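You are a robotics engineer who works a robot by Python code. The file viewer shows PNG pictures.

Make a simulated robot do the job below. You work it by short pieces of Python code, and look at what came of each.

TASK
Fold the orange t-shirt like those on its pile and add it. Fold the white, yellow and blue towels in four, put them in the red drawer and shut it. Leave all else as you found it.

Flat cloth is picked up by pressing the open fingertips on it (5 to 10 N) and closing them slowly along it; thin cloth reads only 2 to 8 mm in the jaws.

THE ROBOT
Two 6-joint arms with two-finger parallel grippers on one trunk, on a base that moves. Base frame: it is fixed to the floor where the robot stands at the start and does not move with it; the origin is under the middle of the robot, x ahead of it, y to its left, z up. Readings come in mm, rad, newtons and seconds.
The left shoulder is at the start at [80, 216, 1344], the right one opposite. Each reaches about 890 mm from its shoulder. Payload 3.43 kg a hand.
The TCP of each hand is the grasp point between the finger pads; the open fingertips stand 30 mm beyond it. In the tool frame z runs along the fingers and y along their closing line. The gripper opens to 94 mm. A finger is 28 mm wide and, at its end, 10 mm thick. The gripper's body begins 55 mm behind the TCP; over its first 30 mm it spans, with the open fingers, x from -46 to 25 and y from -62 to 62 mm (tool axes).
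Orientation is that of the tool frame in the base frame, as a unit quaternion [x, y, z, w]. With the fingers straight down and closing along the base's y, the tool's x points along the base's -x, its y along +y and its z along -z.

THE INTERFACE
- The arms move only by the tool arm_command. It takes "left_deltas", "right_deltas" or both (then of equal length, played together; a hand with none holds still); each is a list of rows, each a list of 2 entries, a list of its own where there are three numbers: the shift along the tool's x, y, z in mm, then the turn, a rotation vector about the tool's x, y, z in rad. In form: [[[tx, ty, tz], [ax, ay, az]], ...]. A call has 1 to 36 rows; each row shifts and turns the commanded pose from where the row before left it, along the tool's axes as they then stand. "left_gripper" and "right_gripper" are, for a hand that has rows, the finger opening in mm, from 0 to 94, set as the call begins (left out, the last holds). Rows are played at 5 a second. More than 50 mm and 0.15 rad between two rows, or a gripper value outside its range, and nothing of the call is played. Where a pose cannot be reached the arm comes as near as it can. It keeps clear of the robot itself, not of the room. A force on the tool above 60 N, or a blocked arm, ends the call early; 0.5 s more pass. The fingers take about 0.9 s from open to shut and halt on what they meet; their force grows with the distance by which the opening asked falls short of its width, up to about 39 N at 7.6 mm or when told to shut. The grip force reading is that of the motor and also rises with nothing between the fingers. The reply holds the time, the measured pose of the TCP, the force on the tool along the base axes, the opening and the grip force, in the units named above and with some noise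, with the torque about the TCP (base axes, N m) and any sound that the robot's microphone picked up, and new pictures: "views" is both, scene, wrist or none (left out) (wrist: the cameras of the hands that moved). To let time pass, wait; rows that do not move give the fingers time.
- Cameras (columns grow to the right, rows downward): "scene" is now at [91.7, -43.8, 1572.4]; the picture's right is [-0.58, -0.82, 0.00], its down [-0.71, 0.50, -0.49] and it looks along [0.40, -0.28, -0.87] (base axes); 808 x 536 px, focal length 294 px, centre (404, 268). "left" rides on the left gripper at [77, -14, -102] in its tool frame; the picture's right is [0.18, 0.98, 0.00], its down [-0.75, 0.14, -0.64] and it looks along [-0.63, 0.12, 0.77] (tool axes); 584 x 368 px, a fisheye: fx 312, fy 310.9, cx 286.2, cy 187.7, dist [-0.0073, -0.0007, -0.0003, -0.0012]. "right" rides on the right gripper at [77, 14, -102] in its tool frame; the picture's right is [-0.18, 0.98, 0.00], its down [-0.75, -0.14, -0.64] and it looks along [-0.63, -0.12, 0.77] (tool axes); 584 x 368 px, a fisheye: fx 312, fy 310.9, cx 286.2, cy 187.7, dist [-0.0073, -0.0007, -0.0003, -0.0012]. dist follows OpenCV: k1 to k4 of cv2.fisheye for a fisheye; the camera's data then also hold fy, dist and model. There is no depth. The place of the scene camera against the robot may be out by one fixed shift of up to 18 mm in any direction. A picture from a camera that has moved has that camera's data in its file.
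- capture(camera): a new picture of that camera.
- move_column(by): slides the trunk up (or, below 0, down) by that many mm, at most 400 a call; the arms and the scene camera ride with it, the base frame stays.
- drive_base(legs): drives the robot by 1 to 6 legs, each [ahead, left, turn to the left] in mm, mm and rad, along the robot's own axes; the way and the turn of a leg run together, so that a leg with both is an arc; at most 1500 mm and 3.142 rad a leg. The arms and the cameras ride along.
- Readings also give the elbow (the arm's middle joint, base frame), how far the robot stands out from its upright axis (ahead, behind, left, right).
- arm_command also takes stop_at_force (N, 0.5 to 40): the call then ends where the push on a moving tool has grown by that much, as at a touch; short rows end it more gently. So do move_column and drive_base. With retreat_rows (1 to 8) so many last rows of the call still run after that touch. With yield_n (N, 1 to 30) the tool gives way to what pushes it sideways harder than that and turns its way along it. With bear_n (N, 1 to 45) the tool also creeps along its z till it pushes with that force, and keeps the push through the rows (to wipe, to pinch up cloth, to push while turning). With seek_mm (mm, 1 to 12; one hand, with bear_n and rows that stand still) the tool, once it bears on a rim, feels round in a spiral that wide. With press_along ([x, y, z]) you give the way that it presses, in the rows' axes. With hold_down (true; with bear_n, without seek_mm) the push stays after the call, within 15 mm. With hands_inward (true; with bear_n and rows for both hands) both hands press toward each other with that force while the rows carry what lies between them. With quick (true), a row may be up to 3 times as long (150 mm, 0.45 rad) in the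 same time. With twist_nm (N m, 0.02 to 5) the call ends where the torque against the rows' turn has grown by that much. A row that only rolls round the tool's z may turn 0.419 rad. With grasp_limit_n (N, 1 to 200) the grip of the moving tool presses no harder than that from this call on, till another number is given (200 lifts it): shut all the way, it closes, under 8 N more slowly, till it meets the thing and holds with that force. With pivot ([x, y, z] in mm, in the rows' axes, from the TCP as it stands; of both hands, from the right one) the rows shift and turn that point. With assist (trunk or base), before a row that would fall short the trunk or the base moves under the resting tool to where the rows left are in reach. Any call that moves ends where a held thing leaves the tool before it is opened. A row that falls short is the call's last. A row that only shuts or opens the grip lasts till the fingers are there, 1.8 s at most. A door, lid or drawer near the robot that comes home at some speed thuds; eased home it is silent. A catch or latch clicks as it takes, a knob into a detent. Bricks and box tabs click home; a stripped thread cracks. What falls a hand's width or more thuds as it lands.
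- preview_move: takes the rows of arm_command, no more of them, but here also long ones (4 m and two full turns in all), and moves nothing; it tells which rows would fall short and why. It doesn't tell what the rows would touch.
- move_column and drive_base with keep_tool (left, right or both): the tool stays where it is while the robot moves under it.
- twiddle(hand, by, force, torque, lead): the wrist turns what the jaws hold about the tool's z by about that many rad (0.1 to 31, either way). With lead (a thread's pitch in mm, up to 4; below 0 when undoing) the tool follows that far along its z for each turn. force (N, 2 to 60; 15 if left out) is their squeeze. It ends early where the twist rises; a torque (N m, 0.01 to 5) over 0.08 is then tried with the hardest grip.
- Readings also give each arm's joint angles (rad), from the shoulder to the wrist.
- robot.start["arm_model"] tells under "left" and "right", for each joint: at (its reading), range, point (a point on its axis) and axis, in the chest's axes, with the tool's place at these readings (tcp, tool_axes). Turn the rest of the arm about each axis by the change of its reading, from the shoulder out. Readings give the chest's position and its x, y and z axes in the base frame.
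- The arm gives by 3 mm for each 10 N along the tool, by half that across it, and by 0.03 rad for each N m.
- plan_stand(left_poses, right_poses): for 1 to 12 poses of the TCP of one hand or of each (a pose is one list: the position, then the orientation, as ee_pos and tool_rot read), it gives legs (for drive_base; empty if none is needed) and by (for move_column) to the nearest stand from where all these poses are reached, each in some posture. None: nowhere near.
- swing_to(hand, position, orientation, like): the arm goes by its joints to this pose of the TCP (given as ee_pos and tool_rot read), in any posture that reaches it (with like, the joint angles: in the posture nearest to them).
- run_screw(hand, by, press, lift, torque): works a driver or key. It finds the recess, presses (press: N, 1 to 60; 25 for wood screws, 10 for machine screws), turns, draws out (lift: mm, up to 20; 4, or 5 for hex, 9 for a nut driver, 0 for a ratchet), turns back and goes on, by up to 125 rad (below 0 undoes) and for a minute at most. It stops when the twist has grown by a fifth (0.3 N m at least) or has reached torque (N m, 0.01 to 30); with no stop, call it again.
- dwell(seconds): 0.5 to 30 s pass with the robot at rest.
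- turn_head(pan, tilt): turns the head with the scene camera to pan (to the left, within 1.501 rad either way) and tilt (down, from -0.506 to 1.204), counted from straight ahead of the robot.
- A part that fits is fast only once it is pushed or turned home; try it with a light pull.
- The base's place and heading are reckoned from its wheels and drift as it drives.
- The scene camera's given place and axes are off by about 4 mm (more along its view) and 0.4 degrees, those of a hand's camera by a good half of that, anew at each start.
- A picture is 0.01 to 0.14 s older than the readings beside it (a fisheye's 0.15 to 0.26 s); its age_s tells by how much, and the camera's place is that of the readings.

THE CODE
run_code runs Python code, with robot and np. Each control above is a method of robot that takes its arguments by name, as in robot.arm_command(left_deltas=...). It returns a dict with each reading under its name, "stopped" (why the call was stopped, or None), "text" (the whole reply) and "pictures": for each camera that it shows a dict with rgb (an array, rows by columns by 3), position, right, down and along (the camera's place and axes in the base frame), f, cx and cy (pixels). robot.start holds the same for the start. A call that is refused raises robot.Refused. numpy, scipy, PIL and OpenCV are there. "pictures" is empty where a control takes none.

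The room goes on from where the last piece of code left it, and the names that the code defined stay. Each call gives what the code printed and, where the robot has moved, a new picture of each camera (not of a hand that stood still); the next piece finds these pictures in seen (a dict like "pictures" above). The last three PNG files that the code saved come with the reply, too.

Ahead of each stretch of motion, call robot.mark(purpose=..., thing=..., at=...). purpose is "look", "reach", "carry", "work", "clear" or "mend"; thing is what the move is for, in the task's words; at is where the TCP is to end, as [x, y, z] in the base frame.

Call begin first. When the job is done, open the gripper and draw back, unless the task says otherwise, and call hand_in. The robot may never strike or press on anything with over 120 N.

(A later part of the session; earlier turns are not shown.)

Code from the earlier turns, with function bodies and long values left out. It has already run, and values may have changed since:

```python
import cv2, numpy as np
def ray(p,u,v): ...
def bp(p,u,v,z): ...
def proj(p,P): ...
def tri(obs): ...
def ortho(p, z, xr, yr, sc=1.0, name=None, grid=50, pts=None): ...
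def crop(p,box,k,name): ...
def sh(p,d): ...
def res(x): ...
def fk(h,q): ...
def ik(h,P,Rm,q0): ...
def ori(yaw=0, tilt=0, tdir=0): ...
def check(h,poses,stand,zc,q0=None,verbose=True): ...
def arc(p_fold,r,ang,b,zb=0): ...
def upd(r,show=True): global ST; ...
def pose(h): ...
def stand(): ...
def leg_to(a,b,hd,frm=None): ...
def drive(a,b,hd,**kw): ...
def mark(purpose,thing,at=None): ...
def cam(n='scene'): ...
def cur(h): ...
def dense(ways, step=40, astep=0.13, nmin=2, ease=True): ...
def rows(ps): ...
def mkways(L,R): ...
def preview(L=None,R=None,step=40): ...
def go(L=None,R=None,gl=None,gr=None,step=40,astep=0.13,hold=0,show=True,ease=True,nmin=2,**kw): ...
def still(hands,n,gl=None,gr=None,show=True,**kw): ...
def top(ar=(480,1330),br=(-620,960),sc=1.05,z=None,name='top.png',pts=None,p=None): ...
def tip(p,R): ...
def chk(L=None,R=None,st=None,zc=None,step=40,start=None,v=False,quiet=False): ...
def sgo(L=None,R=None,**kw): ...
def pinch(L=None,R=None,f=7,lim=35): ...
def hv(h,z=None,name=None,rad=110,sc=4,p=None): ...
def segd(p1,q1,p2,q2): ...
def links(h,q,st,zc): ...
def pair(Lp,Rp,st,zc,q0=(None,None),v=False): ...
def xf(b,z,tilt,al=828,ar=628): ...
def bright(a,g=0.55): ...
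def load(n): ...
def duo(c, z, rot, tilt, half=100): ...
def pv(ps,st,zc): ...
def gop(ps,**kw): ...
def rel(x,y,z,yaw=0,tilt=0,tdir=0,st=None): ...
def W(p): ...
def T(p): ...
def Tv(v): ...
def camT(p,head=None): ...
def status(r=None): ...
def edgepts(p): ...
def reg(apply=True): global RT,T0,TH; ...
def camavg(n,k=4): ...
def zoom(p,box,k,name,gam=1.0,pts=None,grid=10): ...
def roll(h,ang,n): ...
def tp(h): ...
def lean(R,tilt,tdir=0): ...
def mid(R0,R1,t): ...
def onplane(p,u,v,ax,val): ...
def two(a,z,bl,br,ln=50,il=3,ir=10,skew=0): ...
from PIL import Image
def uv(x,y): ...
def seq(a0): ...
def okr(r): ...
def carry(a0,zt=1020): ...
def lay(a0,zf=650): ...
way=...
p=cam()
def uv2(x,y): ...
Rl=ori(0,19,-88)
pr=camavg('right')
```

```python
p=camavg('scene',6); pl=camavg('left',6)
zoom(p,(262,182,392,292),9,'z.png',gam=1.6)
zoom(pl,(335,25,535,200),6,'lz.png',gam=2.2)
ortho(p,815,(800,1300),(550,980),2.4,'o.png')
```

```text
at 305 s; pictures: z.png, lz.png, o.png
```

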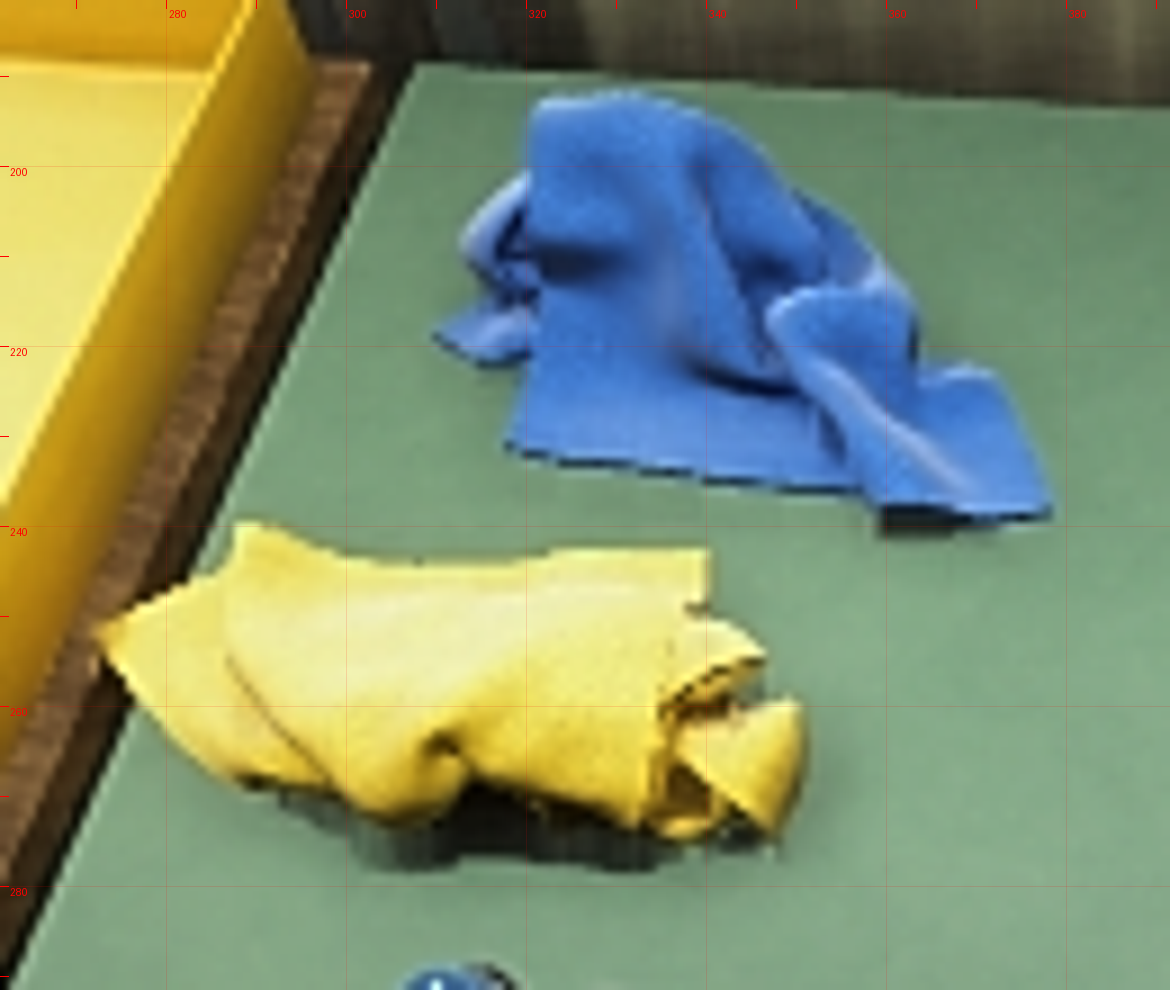

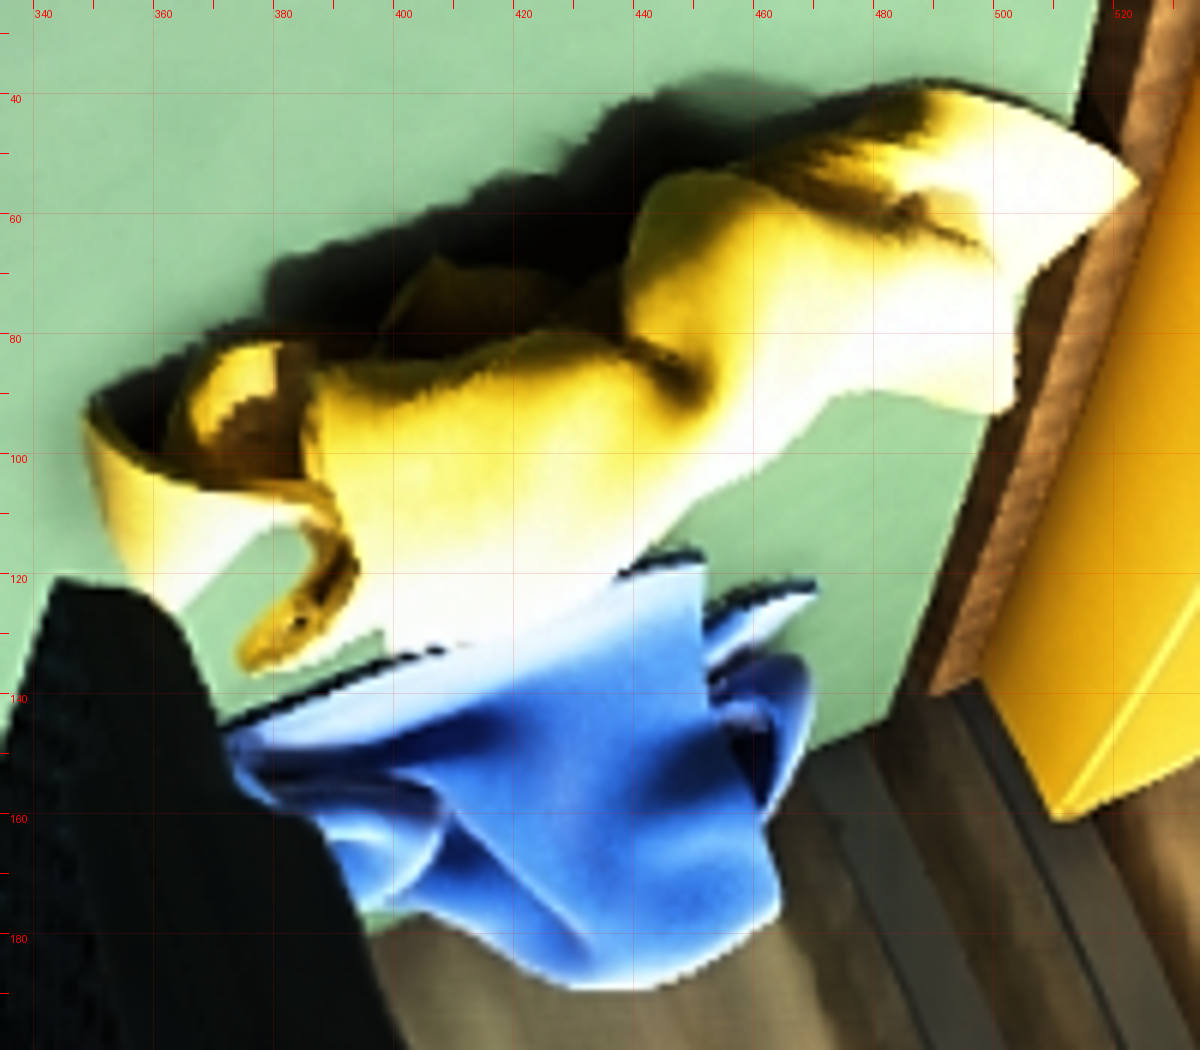

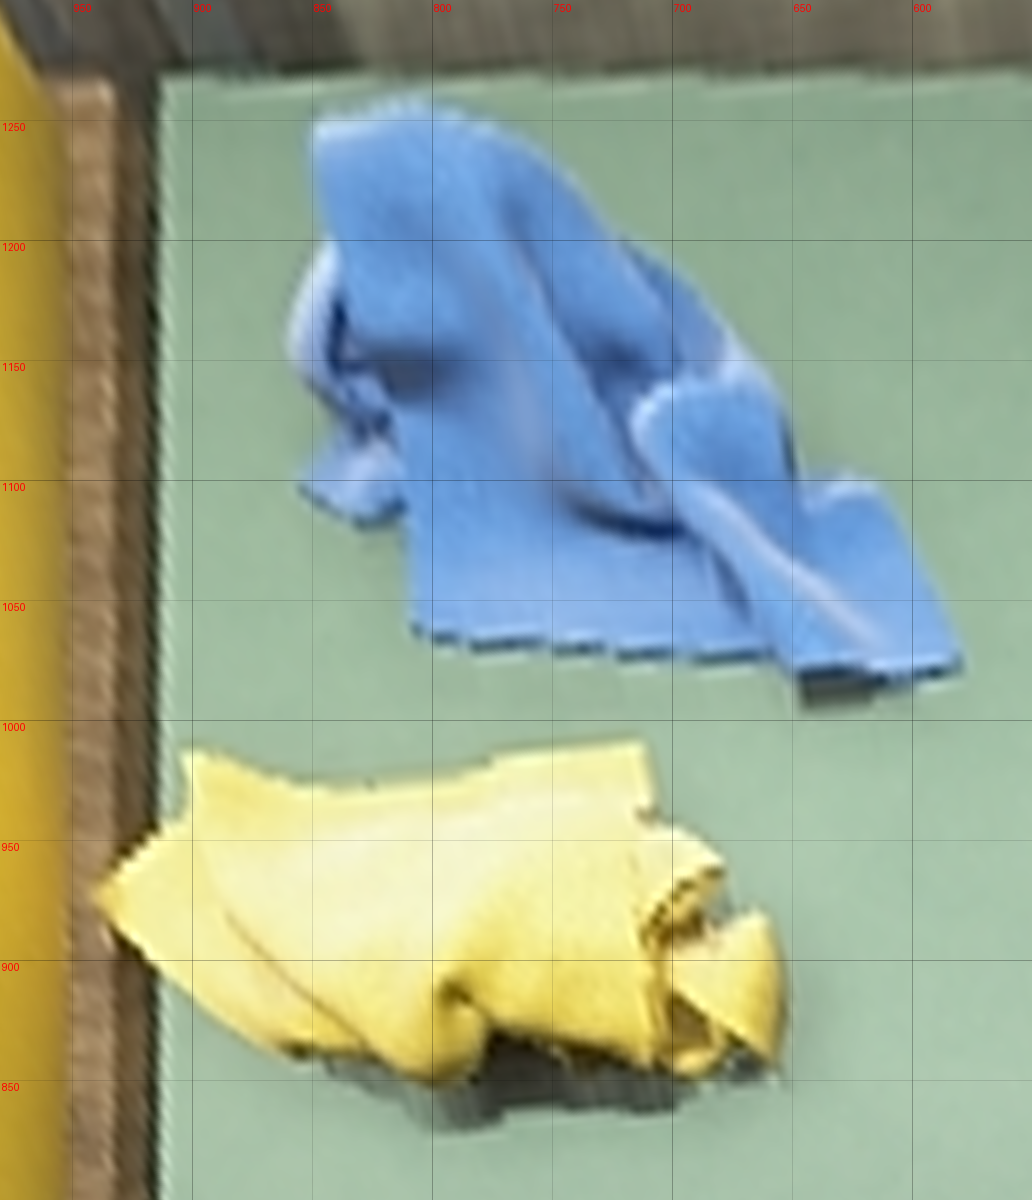

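```python
for n,s_,l_ in [('C2',(340.3,242.5),(398.5,134)),('C1',(271.7,251.7),(524,55)),('C3',(287.5,239.7),(503,93)),('curl',(346.5,254.3),(374,135)),('cone far',(349.5,259.3),(363,126)),('cone near',(347.5,274.3),(348.5,94)),('dent',(310.5,264),(449,89)),('blueL',(317.5,231),(451.5,117)),('blueLL',(309.5,219),(470.5,121.5))]:
    print(n,tri([(p,*s_),(pl,*l_)]))
print(bp(pl,406.5,67,806))
```

```text
C2 (array([976.3, 703.7, 831.9]), [2.409898288422, 2.4098982884219144])
C1 (array([926.8, 940.4, 815.1]), [2.141796713731305, 2.1417967137313623])
C3 (array([963.8, 886.1, 842.2]), [2.7823107708670625, 2.7823107708670336])
curl (array([915.4, 667.1, 847. ]), [1.3732338622108842, 1.3732338622108609])
cone far (array([906.9, 658. , 832.2]), [0.7207995538458069, 0.7207995538456876])
cone near (array([862.2, 659.1, 807.1]), [0.9963217680103251, 0.9963217680104386])
dent (array([856. , 770.4, 859.8]), [0.7028105904313842, 0.7028105904312505])
blueL (array([1041. ,  809.1,  811. ]), [1.4928398814790333, 1.4928398814791901])
blueLL (array([1101.4,  857.5,  808.4]), [1.7371771460257683, 1.7371771460258452])
[859.7 739.5 806. ]
at 305 s; pictures: none, as the robot has not moved
```

```python
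Rw=ori(70,72,70)
Rway=[tip((480,-270,930),ori(3,20,-60)),tip((640,-200,1000),ori(20,30,0)),tip((750,-20,1050),ori(48,52,45)),tip((770,130,1060),Rw)]
print(pose('left')[1].as_matrix().round(2))
Rl0=pose('left')[1]; Rl1=ori(0,14,5)
Lway=[tip((700,645,955),mid(Rl0,Rl1,.25)),tip((755,680,960),mid(Rl0,Rl1,.55)),tip((820,715,968),mid(Rl0,Rl1,.85)),tip((868,735,972),Rl1)]
chk(Lway,Rway,step=45); preview(Lway,Rway,step=45)
pair(Lway,Rway,stand(),1395,v=True)
print('after'); pair([tip((924,735,907),Rl1),tip((962,730,806),ori(0,6,5))],[tip((826,130,995),Rw)]*2,(290,400,0),1330,v=True)
```

```text
[[-0.7  0.6  0.5]
 [ 0.6  0.8 -0. ]
 [-0.4  0.3 -0.9]]
l maxerr 0 bad [] / 17 qmin [ 0.03 -0.27  1.51  0.01 -1.81 -0.73] qmax [ 0.22  0.51  2.34  0.03 -1.55 -0.21] elbow zmin 1031
r maxerr 0 bad [] / 17 qmin [ 0.62  0.14  1.58 -0.03 -1.92 -1.32] qmax [ 1.28  0.37  1.84  1.34 -1.6  -1.2 ] elbow zmin 1042
18 rows: every row is in reach
 err 0 0 clear 315 [ 0.07 -0.11  2.24  0.01 -1.67 -0.59] [ 1.26  0.19  1.83  0.07 -1.68 -1.29] elb [ 308.  617. 1031.] [ 347.   87. 1046.]
 err 0 0 clear 315 [ 0.15  0.1   2.04  0.02 -1.77 -0.45] [ 1.08  0.33  1.81  0.47 -1.84 -1.23] elb [ 386.  629. 1039.] [ 386.   53. 1064.]
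 err 0 0 clear 315 [ 0.2   0.34  1.75  0.03 -1.81 -0.29] [ 0.84  0.35  1.74  0.99 -1.92 -1.22] elb [ 467.  649. 1066.] [ 422.   67. 1068.]
 err 0 0 clear 315 [ 0.22  0.51  1.51  0.03 -1.77 -0.21] [ 0.62  0.33  1.58  1.34 -1.91 -1.32] elb [ 516.  663. 1096.] [ 438.   99. 1064.]
after
 err 0 0 clear 315 [ 0.23  0.51  1.51  0.03 -1.78 -0.21] [ 0.61  0.32  1.58  1.34 -1.91 -1.32] elb [ 573.  662. 1031.] [493.  98. 998.]
 err 0 0 clear 315 [ 0.19  0.7   0.88  0.01 -1.47 -0.2 ] [ 0.61  0.32  1.58  1.34 -1.91 -1.32] elb [ 626.  666. 1076.] [493.  98. 998.]
at 305 s; pictures: scene
```

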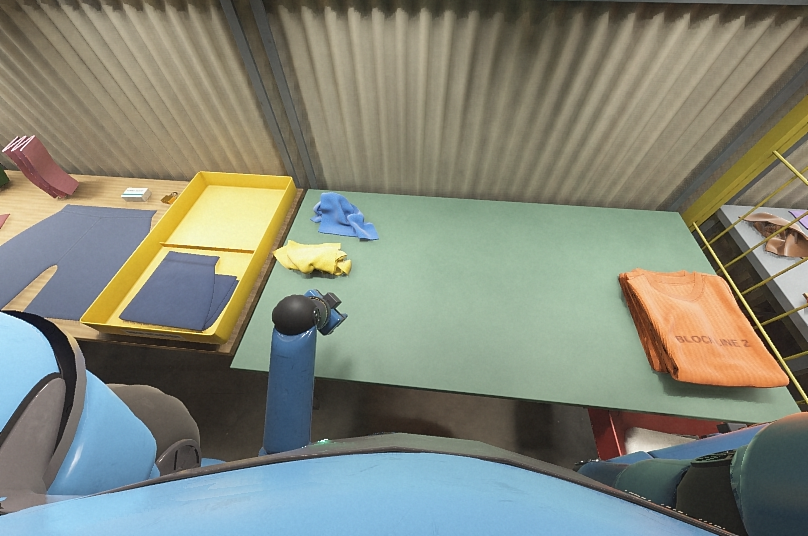

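```python
mark('reach','yellow towel',(962,730,836))
okr(go(Lway,Rway,gl=54,gr=56,step=45))
pd=camavg('scene',4); zoom(pd,(560,385,780,520),5,'z.png',gam=1.3)
pl1=cam('left')
drive(290,400,0)
upd(robot.move_column(by=-65))
pl2=camavg('left',4); zoom(pl2,(120,0,480,230),3.3,'lz.png',gam=1.6)
```

```text
l [ 861.5  734.5 1001.4] tip [868.6 735.1 972.3] z-ax [ 0.24  0.02 -0.97] F [ 0.6  0.7 -1.7] open 54.0 gf 0.2
  r [ 758.6  104.6 1070.6] tip [ 768.4  131.4 1061.4] z-ax [ 0.33  0.89 -0.31] F [ 0.6 -1.9 -0.6] open 55.6 gf 0.0
  t 308.9 stand [233.9 401.6   0.1] chest z 1395.0 stopped: None
  rows 18 err {'l': array([0.7, 0.1, 0.3]), 'r': array([-1.6,  1.4,  1.3])}
   ["left joints allow a turn about the tool's z of: [2.793, -3.142]", "right joints allow a turn about the tool's z of: [4.189, -1.571]"]
  l [ 917.5  732.3 1000. ] tip [924.6 732.9 970.9] z-ax [ 0.24  0.02 -0.97] F [ 0.7  1.2 -0.1] open 54.0 gf 0.1
  r [ 814.   102.1 1069.3] tip [ 823.8  128.9 1060.1] z-ax [ 0.33  0.89 -0.31] F [ 1.2 -3.8  0.8] open 55.6 gf 0.2
  t 310.5 stand [291.6 398.8  -0.1] chest z 1394.9 stopped: None
  l [915.9 732.3 936.6] tip [923.1 732.9 907.5] z-ax [ 0.24  0.02 -0.97] F [1.6 0.1 0.8] open 54.0 gf 0.0
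  r [ 812.3  102.1 1005.7] tip [822.2 128.9 996.5] z-ax [ 0.33  0.89 -0.31] F [ 2.2 -5.2  1.5] open 55.6 gf 0.1
  t 311.9 stand [291.4 398.8  -0.1] chest z 1330.1 stopped: None
at 312 s; pictures: scene, right, left, z.png, lz.png
```

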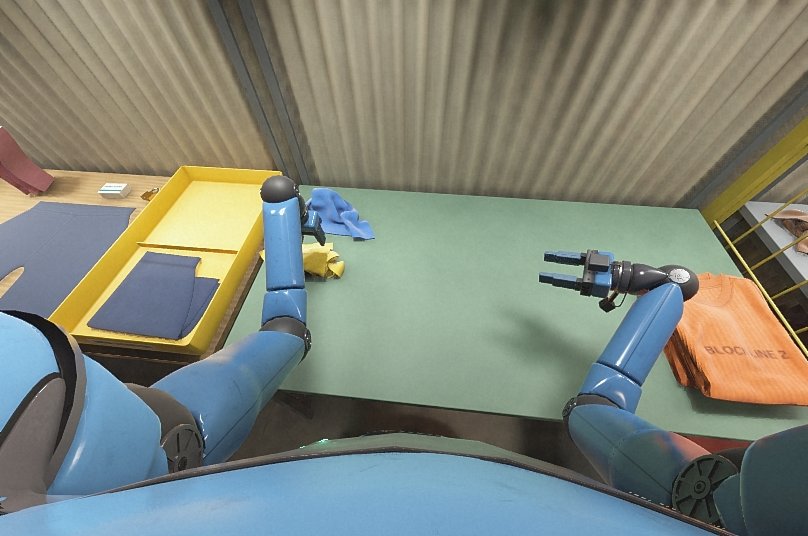

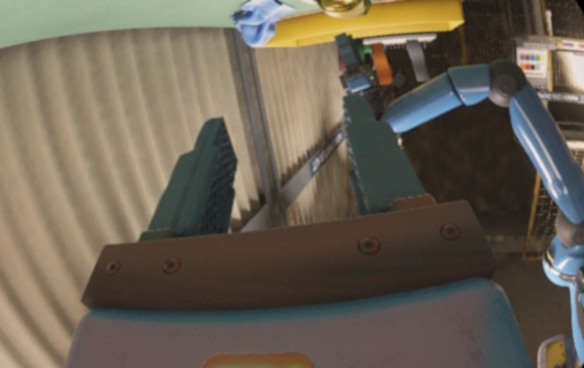

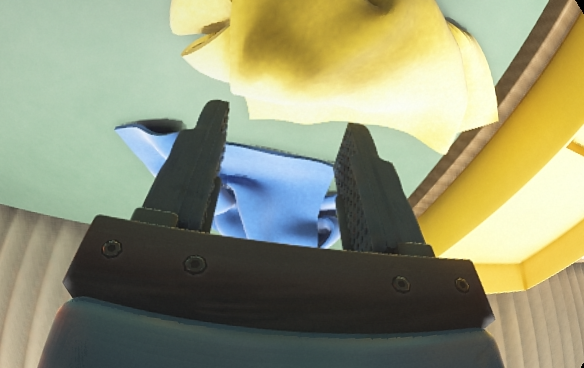

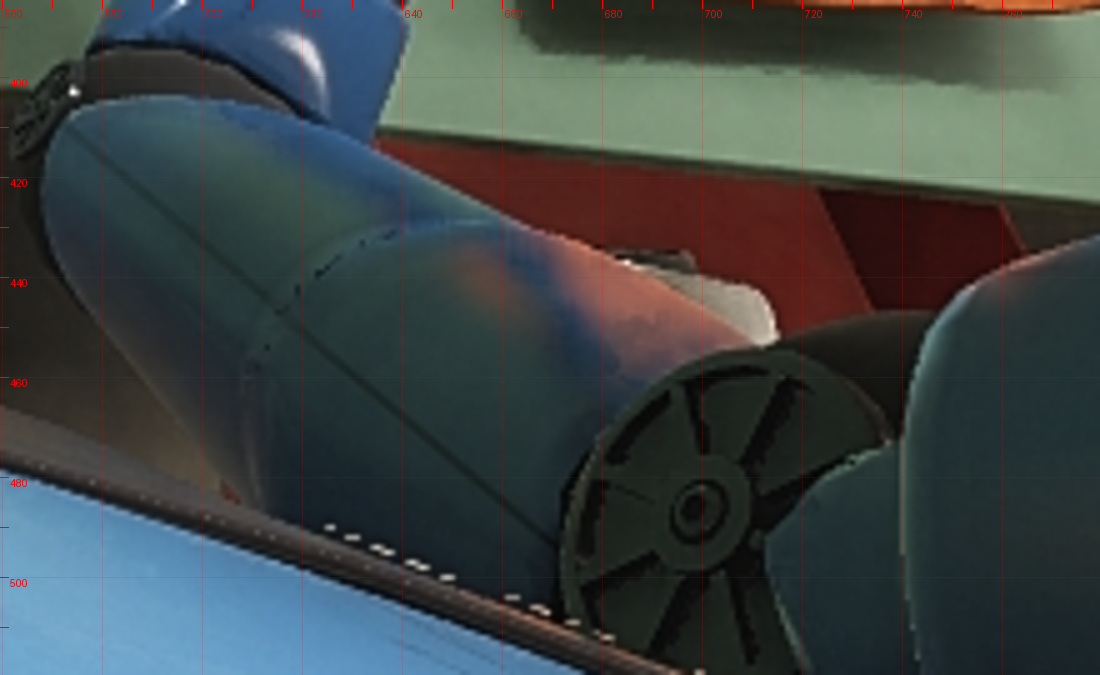

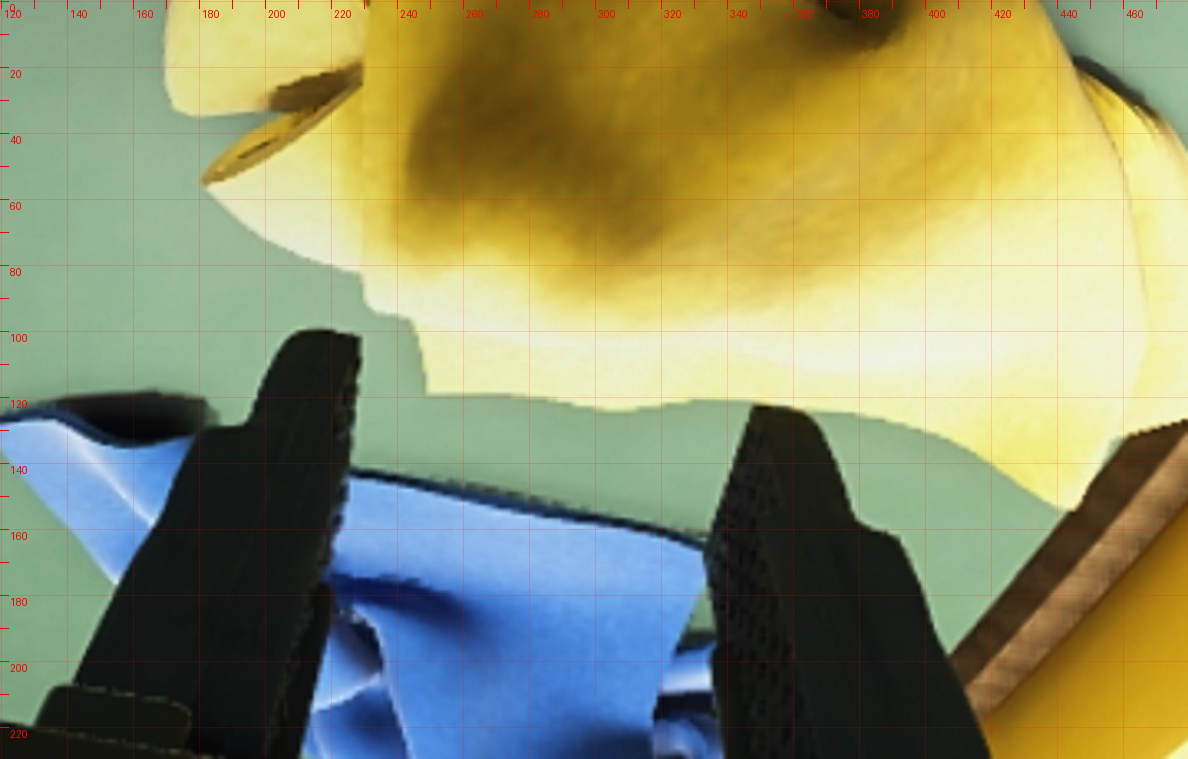

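```python
reg(False)
zoom(pl1,(190,20,480,200),4,'l1.png',gam=1.8)
ps=camavg('scene',6); zoom(ps,(290,225,370,295),12,'z.png',gam=1.6)
print(tri([(pl2,249,119),(p,340.3,242.5)]), tri([(pl2,249,119),(pl,398.5,134)]))
print('C3',tri([(pl2,445,154),(p,287.5,239.7)]),'C1',tri([(pl2,498,121),(p,271.7,251.7)]),'curl',tri([(pl2,181,55),(p,346.5,254.3)]))
print('step',tri([(pl2,232,93),(p,337.7,249)]))
```

```text
reg 95 shift [-0.1 16. ] deg -0.04 resid {(1, -562): -1.2, (1, 920): 17.1, (0, 528): 0.2, (0, 1288): -0.3}
(array([990.3, 711.5, 819.9]), [2.404735707129154, 2.404735707129149]) (array([993.3, 707.4, 821.7]), [4.503162104583904, 4.503162104584271])
C3 (array([988.1, 903.6, 819.1]), [4.7299565285918534, 4.729956528591592]) C1 (array([946.5, 958.5, 794.9]), [4.5919872463752975, 4.5919872463754565]) curl (array([914.3, 666.4, 853.2]), [2.3643070515603593, 2.3643070515603397])
step (array([933.5, 700.1, 857.4]), [4.675047793525246, 4.675047793525206])
at 312 s; pictures: l1.png, z.png
```

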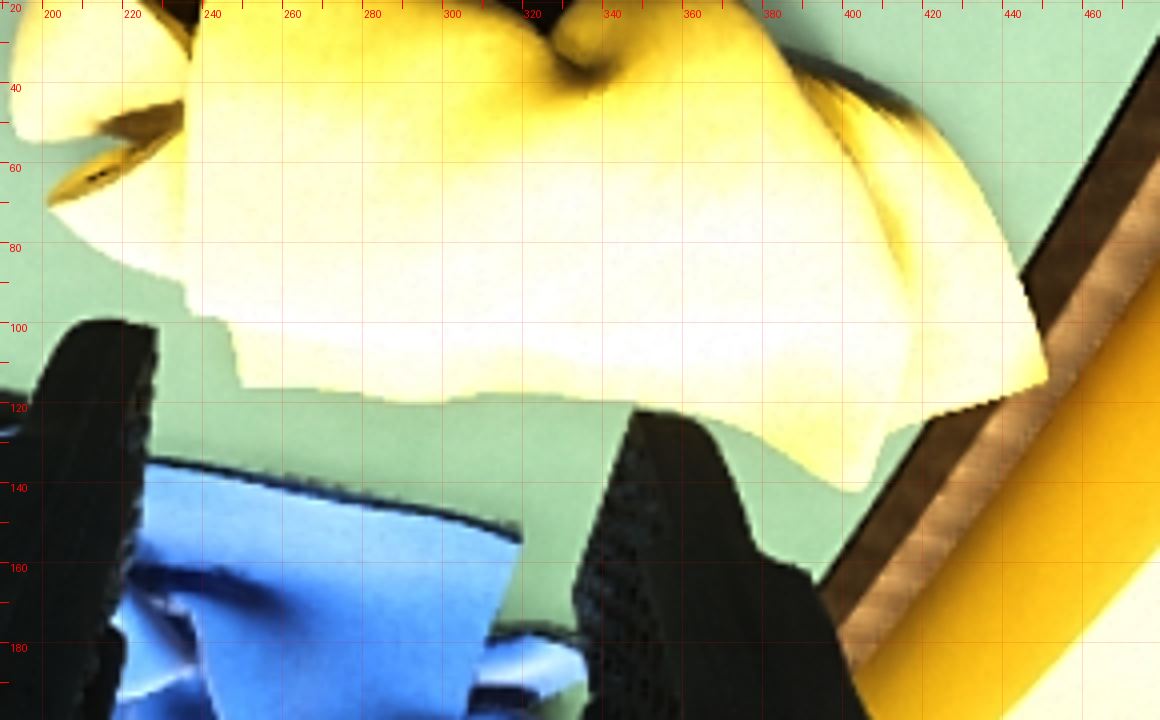

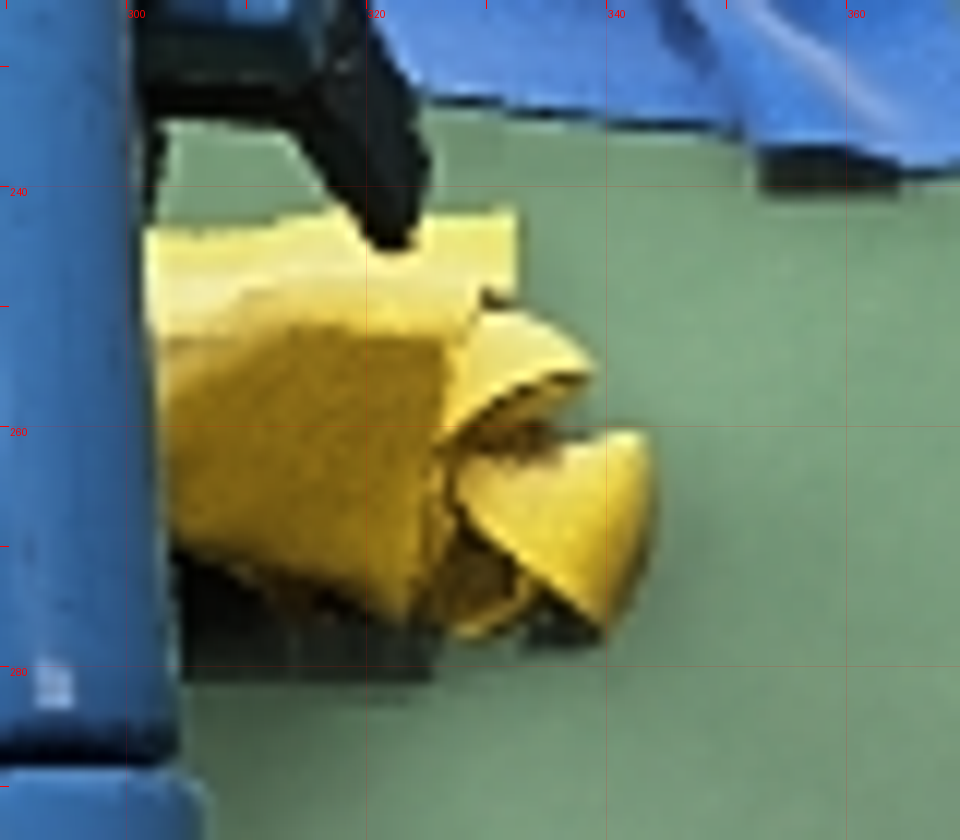

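```python
for z in (806,815,825,835):
    print(z,bp(pl2,249,119,z).round(),bp(pl1,250,116,z).round(),bp(ps,332.5,242.2,z).round(),bp(p,340.3,242.5,z).round(),bp(pl,398.5,134,z).round())
print('blue corner check');
for z in (806,815):
    print(z,bp(pl1,319.5,154,z).round(),bp(p,317.5,231,z).round(),bp(pl,451.5,117,z).round())
ortho(pl2,808,(880,1100),(620,950),3.3,'o.png',grid=25)
```

```text
806 [1006.  711.  806.] [1005.  713.  806.] [998. 716. 806.] [999. 716. 806.] [1029.  706.  806.]
815 [998. 712. 815.] [997. 713. 815.] [991. 713. 815.] [991. 712. 815.] [1010.  704.  815.]
825 [989. 712. 825.] [988. 713. 825.] [983. 709. 825.] [983. 709. 825.] [989. 703. 825.]
835 [980. 712. 835.] [979. 713. 835.] [974. 705. 835.] [975. 705. 835.] [967. 701. 835.]
blue corner check
806 [1052.  809.  806.] [1046.  813.  806.] [1051.  811.  806.]
815 [1043.  806.  815.] [1038.  809.  815.] [1031.  805.  815.]
at 312 s; pictures: o.png
```

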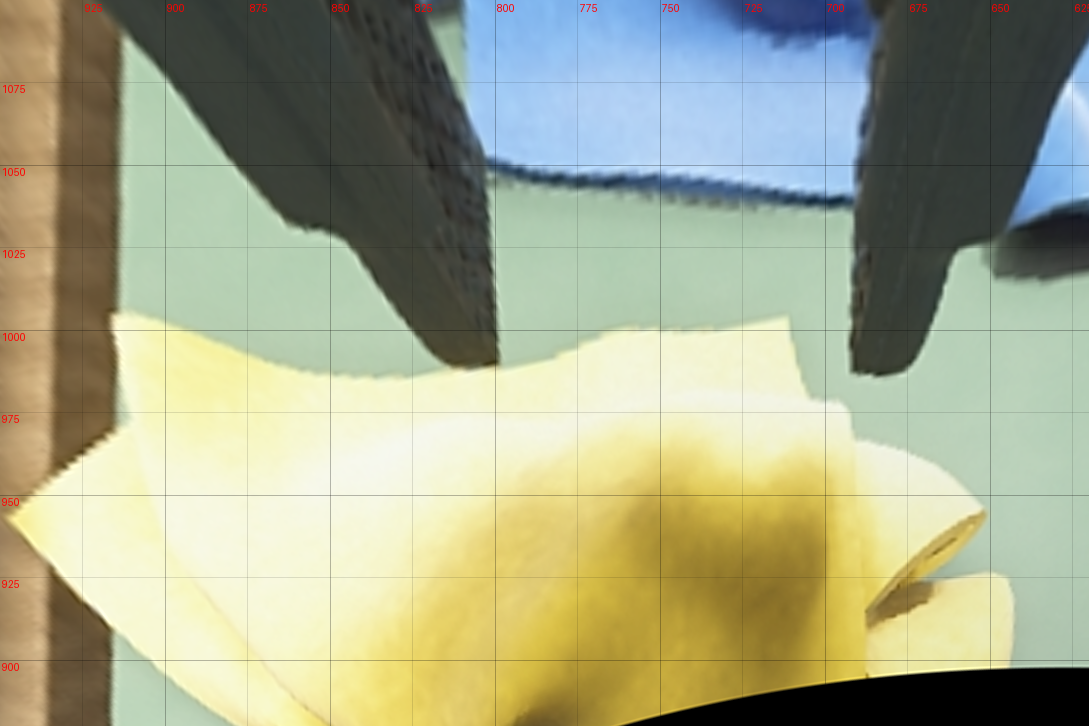

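```python
Rq=ori(-3,6,5)
way=[tip((962,742,885),ori(-2,9,5)),tip((974,745,850),Rq),tip((975,745,814),Rq)]
chk(L=way); preview(L=way)
pinch(L=way,f=6,lim=30)
pl3=cam('left'); zoom(pl3,(120,0,480,230),3.3,'lz.png',gam=1.6)
```

```text
l maxerr 0 bad [] / 5 qmin [ 0.22  0.5   0.78  0.01 -1.78 -0.27] qmax [ 0.23  0.76  1.52  0.04 -1.44 -0.22] elbow zmin 1030
5 rows: every row is in reach
  l [973.7 744.5 834.8] tip [976.9 745.  805. ] z-ax [ 0.1   0.02 -0.99] F [2.2 0.5 6.7] open 7.6 gf 32.4
  r [ 811.4  101.7 1005.5] tip [821.2 128.6 996.3] z-ax [ 0.33  0.89 -0.31] F [ 2.5 -4.6  0.9] open 55.6 gf 0.2
  t 317.1 stand [291.3 398.8  -0.1] chest z 1330.1 stopped: None
   ["left joints allow a turn about the tool's z of: [2.618, -3.142]"]
  pressed at {'left': 838.6}
at 317 s; pictures: scene, left, lz.png
```

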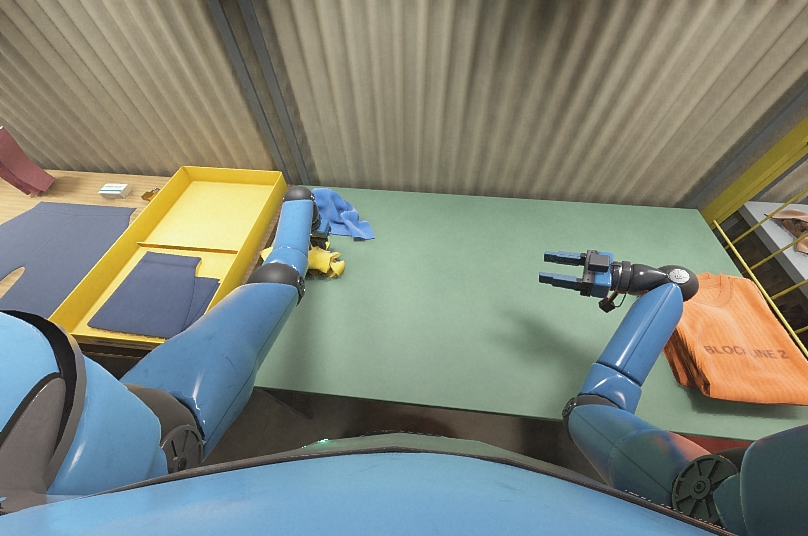

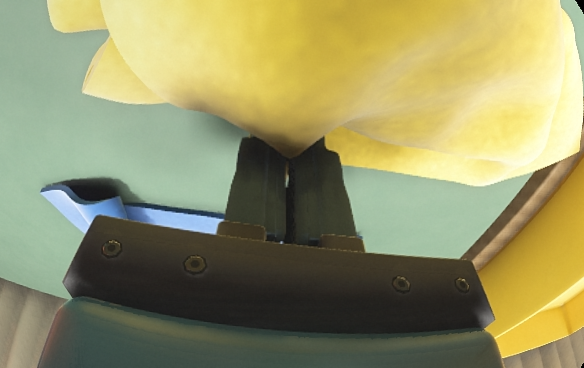

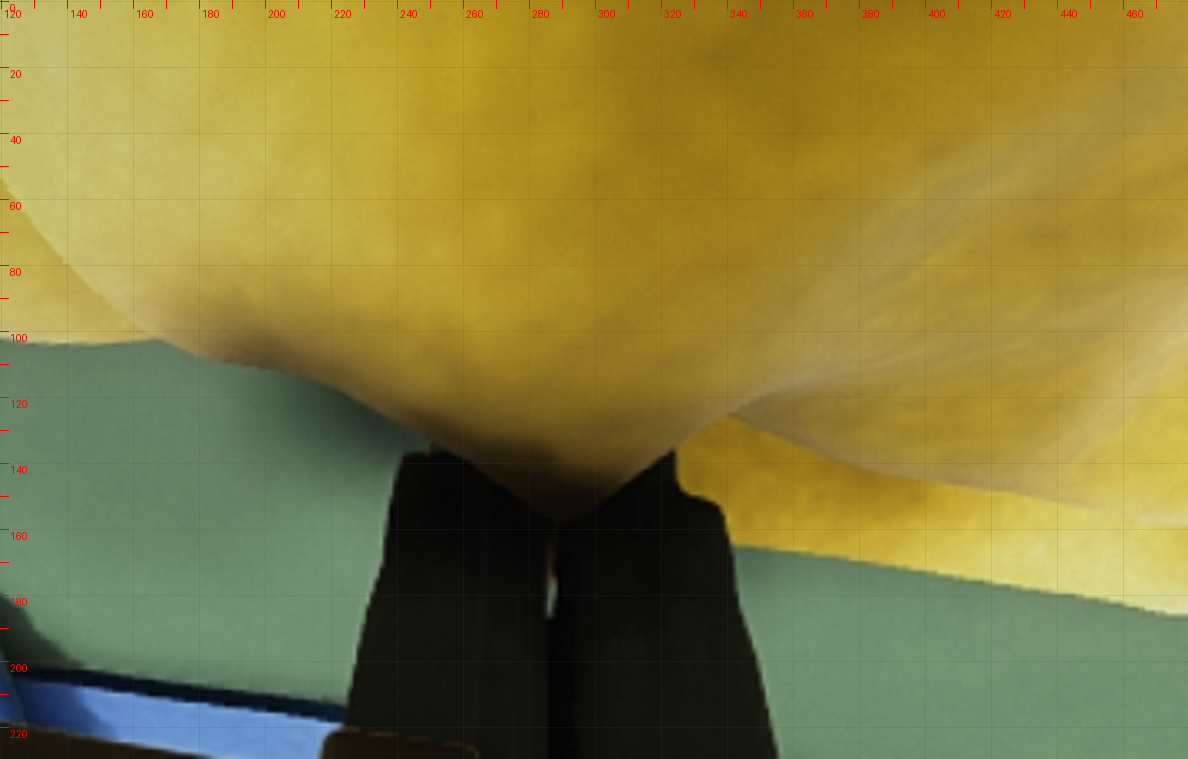

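```python
way=[tip((968,738,890),ori(-2,14,3)),tip((935,695,1050),ori(0,38,0)),tip((900,610,1240),ori(0,62,0)),tip((890,540,1380),ori(0,76,0))]
chk(L=way)
mark('work','yellow towel',way[-1][0])
okr(sgo(L=way,step=38))
ps=camavg('scene',4); zoom(ps,(250,20,470,360),3.5,'z.png',gam=1.3)
pr=camavg('right',4); zoom(pr,(150,0,450,260),3.5,'rz.png',gam=1.0)
```

```text
l maxerr 0 bad [] / 17 qmin [-0.25  0.45  0.73 -0.26 -1.92 -0.27] qmax [ 0.22  0.84  2.42  0.12 -1.4   0.01] elbow zmin 1020
17 rows: every row is in reach
  l [ 859.7  543.3 1384.6] tip [ 888.8  543.2 1377.2] z-ax [ 0.97 -0.   -0.25] F [4.1 0.1 0. ] open 7.6 gf 32.0
  r [ 812.2  102.2 1005.2] tip [822.  129.1 996. ] z-ax [ 0.33  0.89 -0.31] F [ 1.3 -4.6  1.2] open 55.6 gf 0.0
  t 321.3 stand [291.3 398.8  -0.1] chest z 1330.1 stopped: None
  rows 17 err {'l': array([-1.2,  3.3, -2.7])}
   ["left joints allow a turn about the tool's z of: [2.967, -2.967]"]
at 322 s; pictures: scene, left, z.png, rz.png
```

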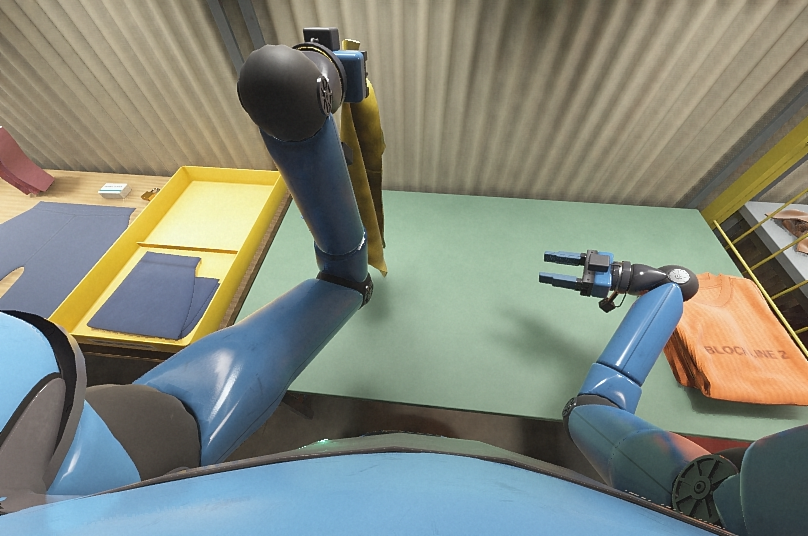

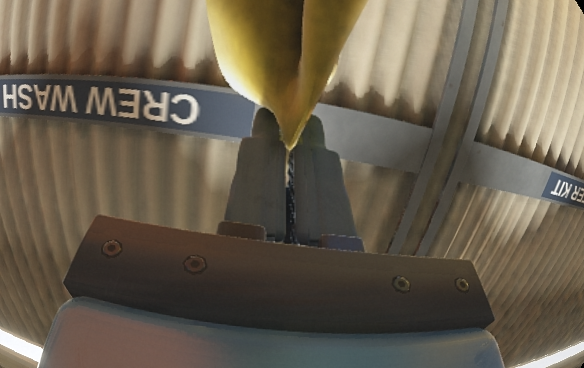

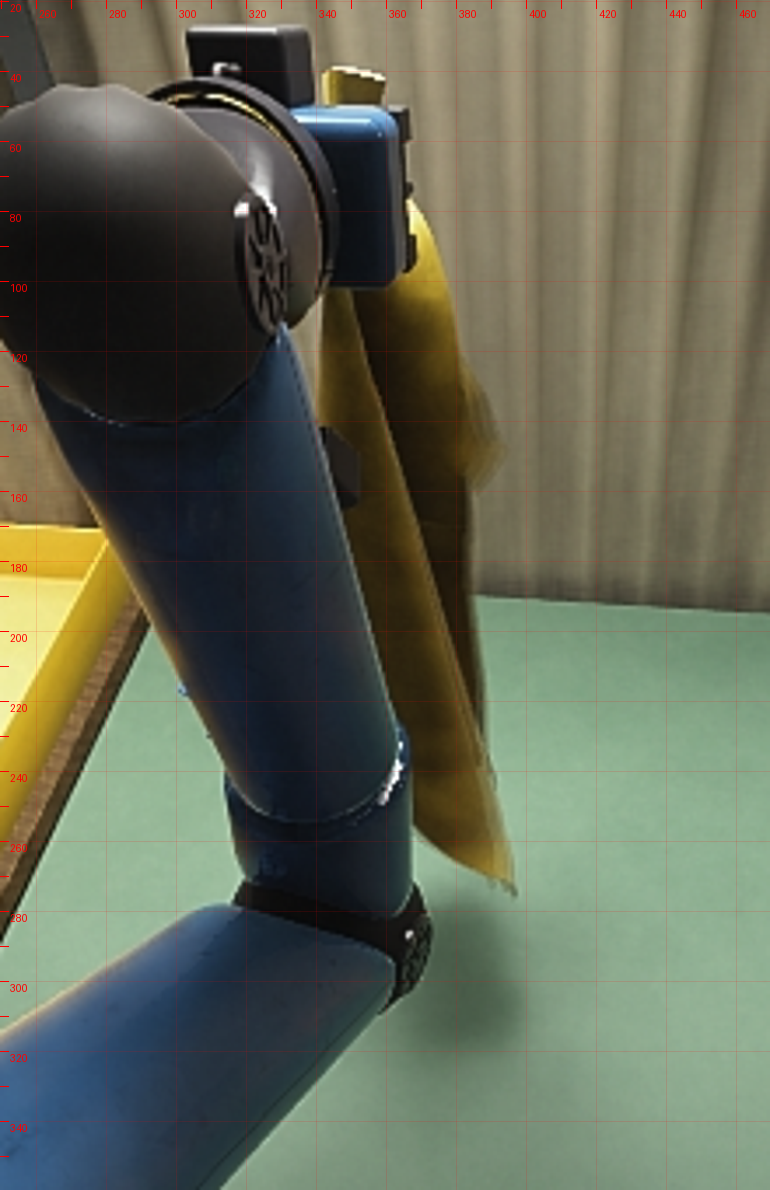

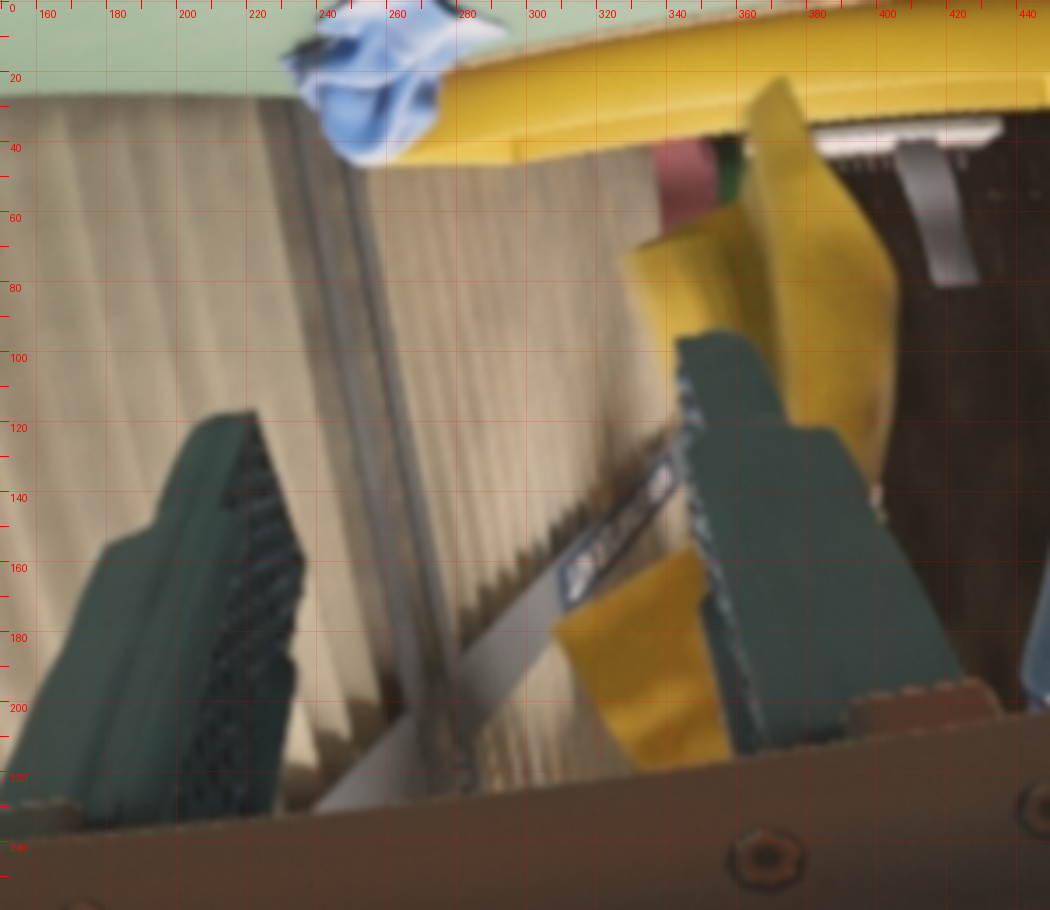

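```python
ps=camavg('scene',4); zoom(ps,(320,20,440,300),4,'z.png',gam=0.8)
pr=camavg('right',4); zoom(pr,(270,0,450,240),4.5,'rz.png',gam=1.0)
pl=camavg('left',4); zoom(pl,(180,0,400,200),4.5,'lz.png',gam=0.8)
```

```text
at 327 s; pictures: z.png, rz.png, lz.png
```

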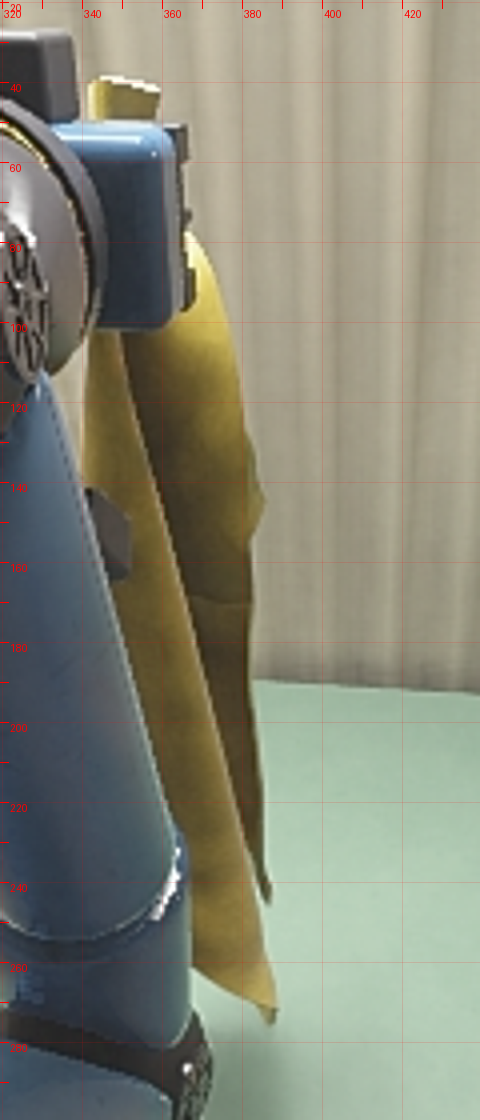

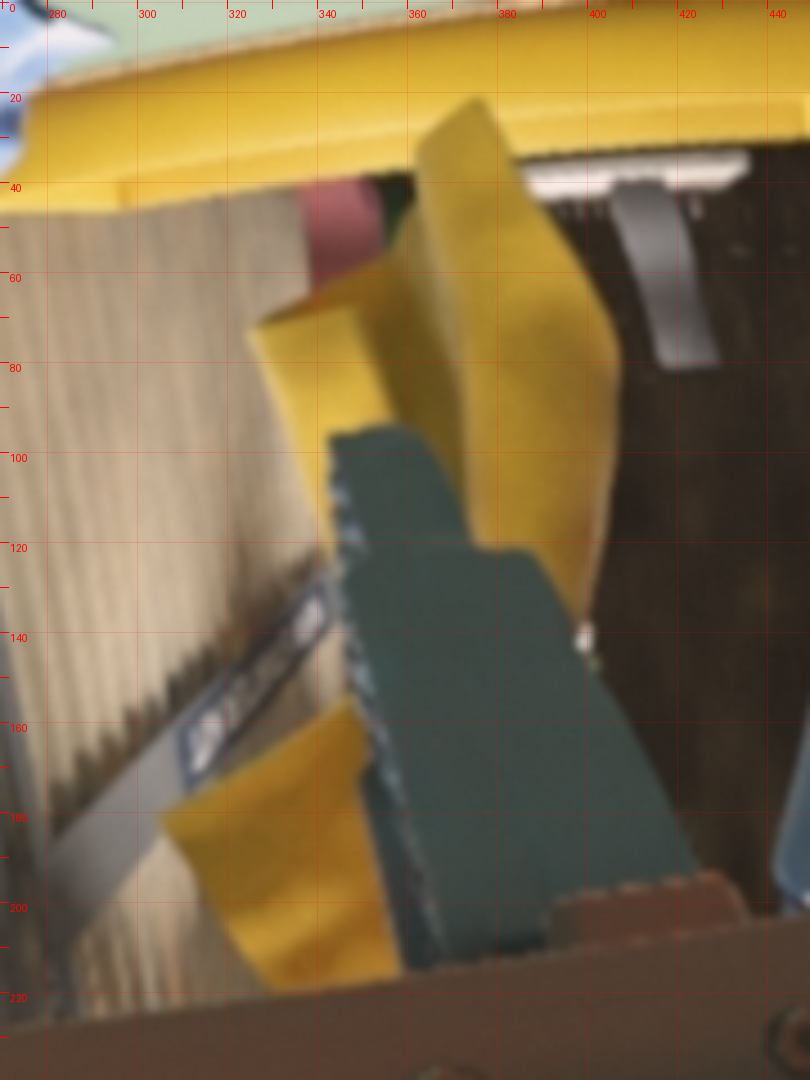

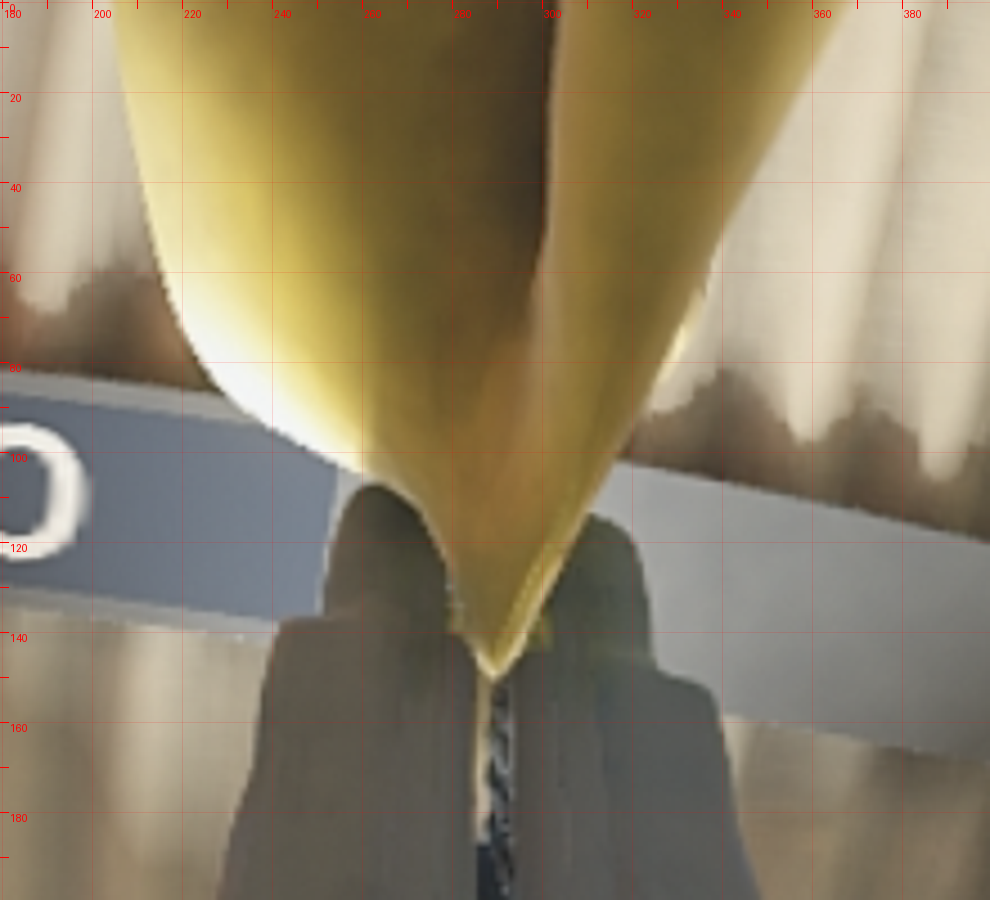

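```python
print('tip L',tp('left'))
for n,s_,r_ in [('low',(387.5,275.3),(376,21.5)),('low b',(388.5,271),(362,33)),('2a',(386.5,245.5),(325,73)),('2b',(386.5,245.5),(348,68)),('3',(385.5,143),(305.5,181)),('3b',(381,156),(305.5,181)),('3c',(382,170),(348,156)),('knee',(367,261),(407,79))]:
    X,e=tri([(ps,*s_),(pr,*r_)]); print(n,X.round(),np.round(e,1),'dist',round(float(np.linalg.norm(X-tp('left')))))
```

```text
tip L [ 888.8  543.2 1377.2]
low [814. 502. 906.] [2.5 2.5] dist 479
low b [831. 500. 918.] [6.5 6.5] dist 465
2a [893. 506. 968.] [19.6 19.6] dist 411
2b [867. 508. 974.] [3. 3.] dist 405
3 [ 984.  517. 1183.] [2.4 2.4] dist 218
3b [ 974.  519. 1171.] [11.9 11.9] dist 225
3c [ 906.  523. 1149.] [18.7 18.7] dist 229
knee [ 780.  542. 1007.] [4.2 4.2] dist 386
at 327 s; pictures: none, as the robot has not moved
```

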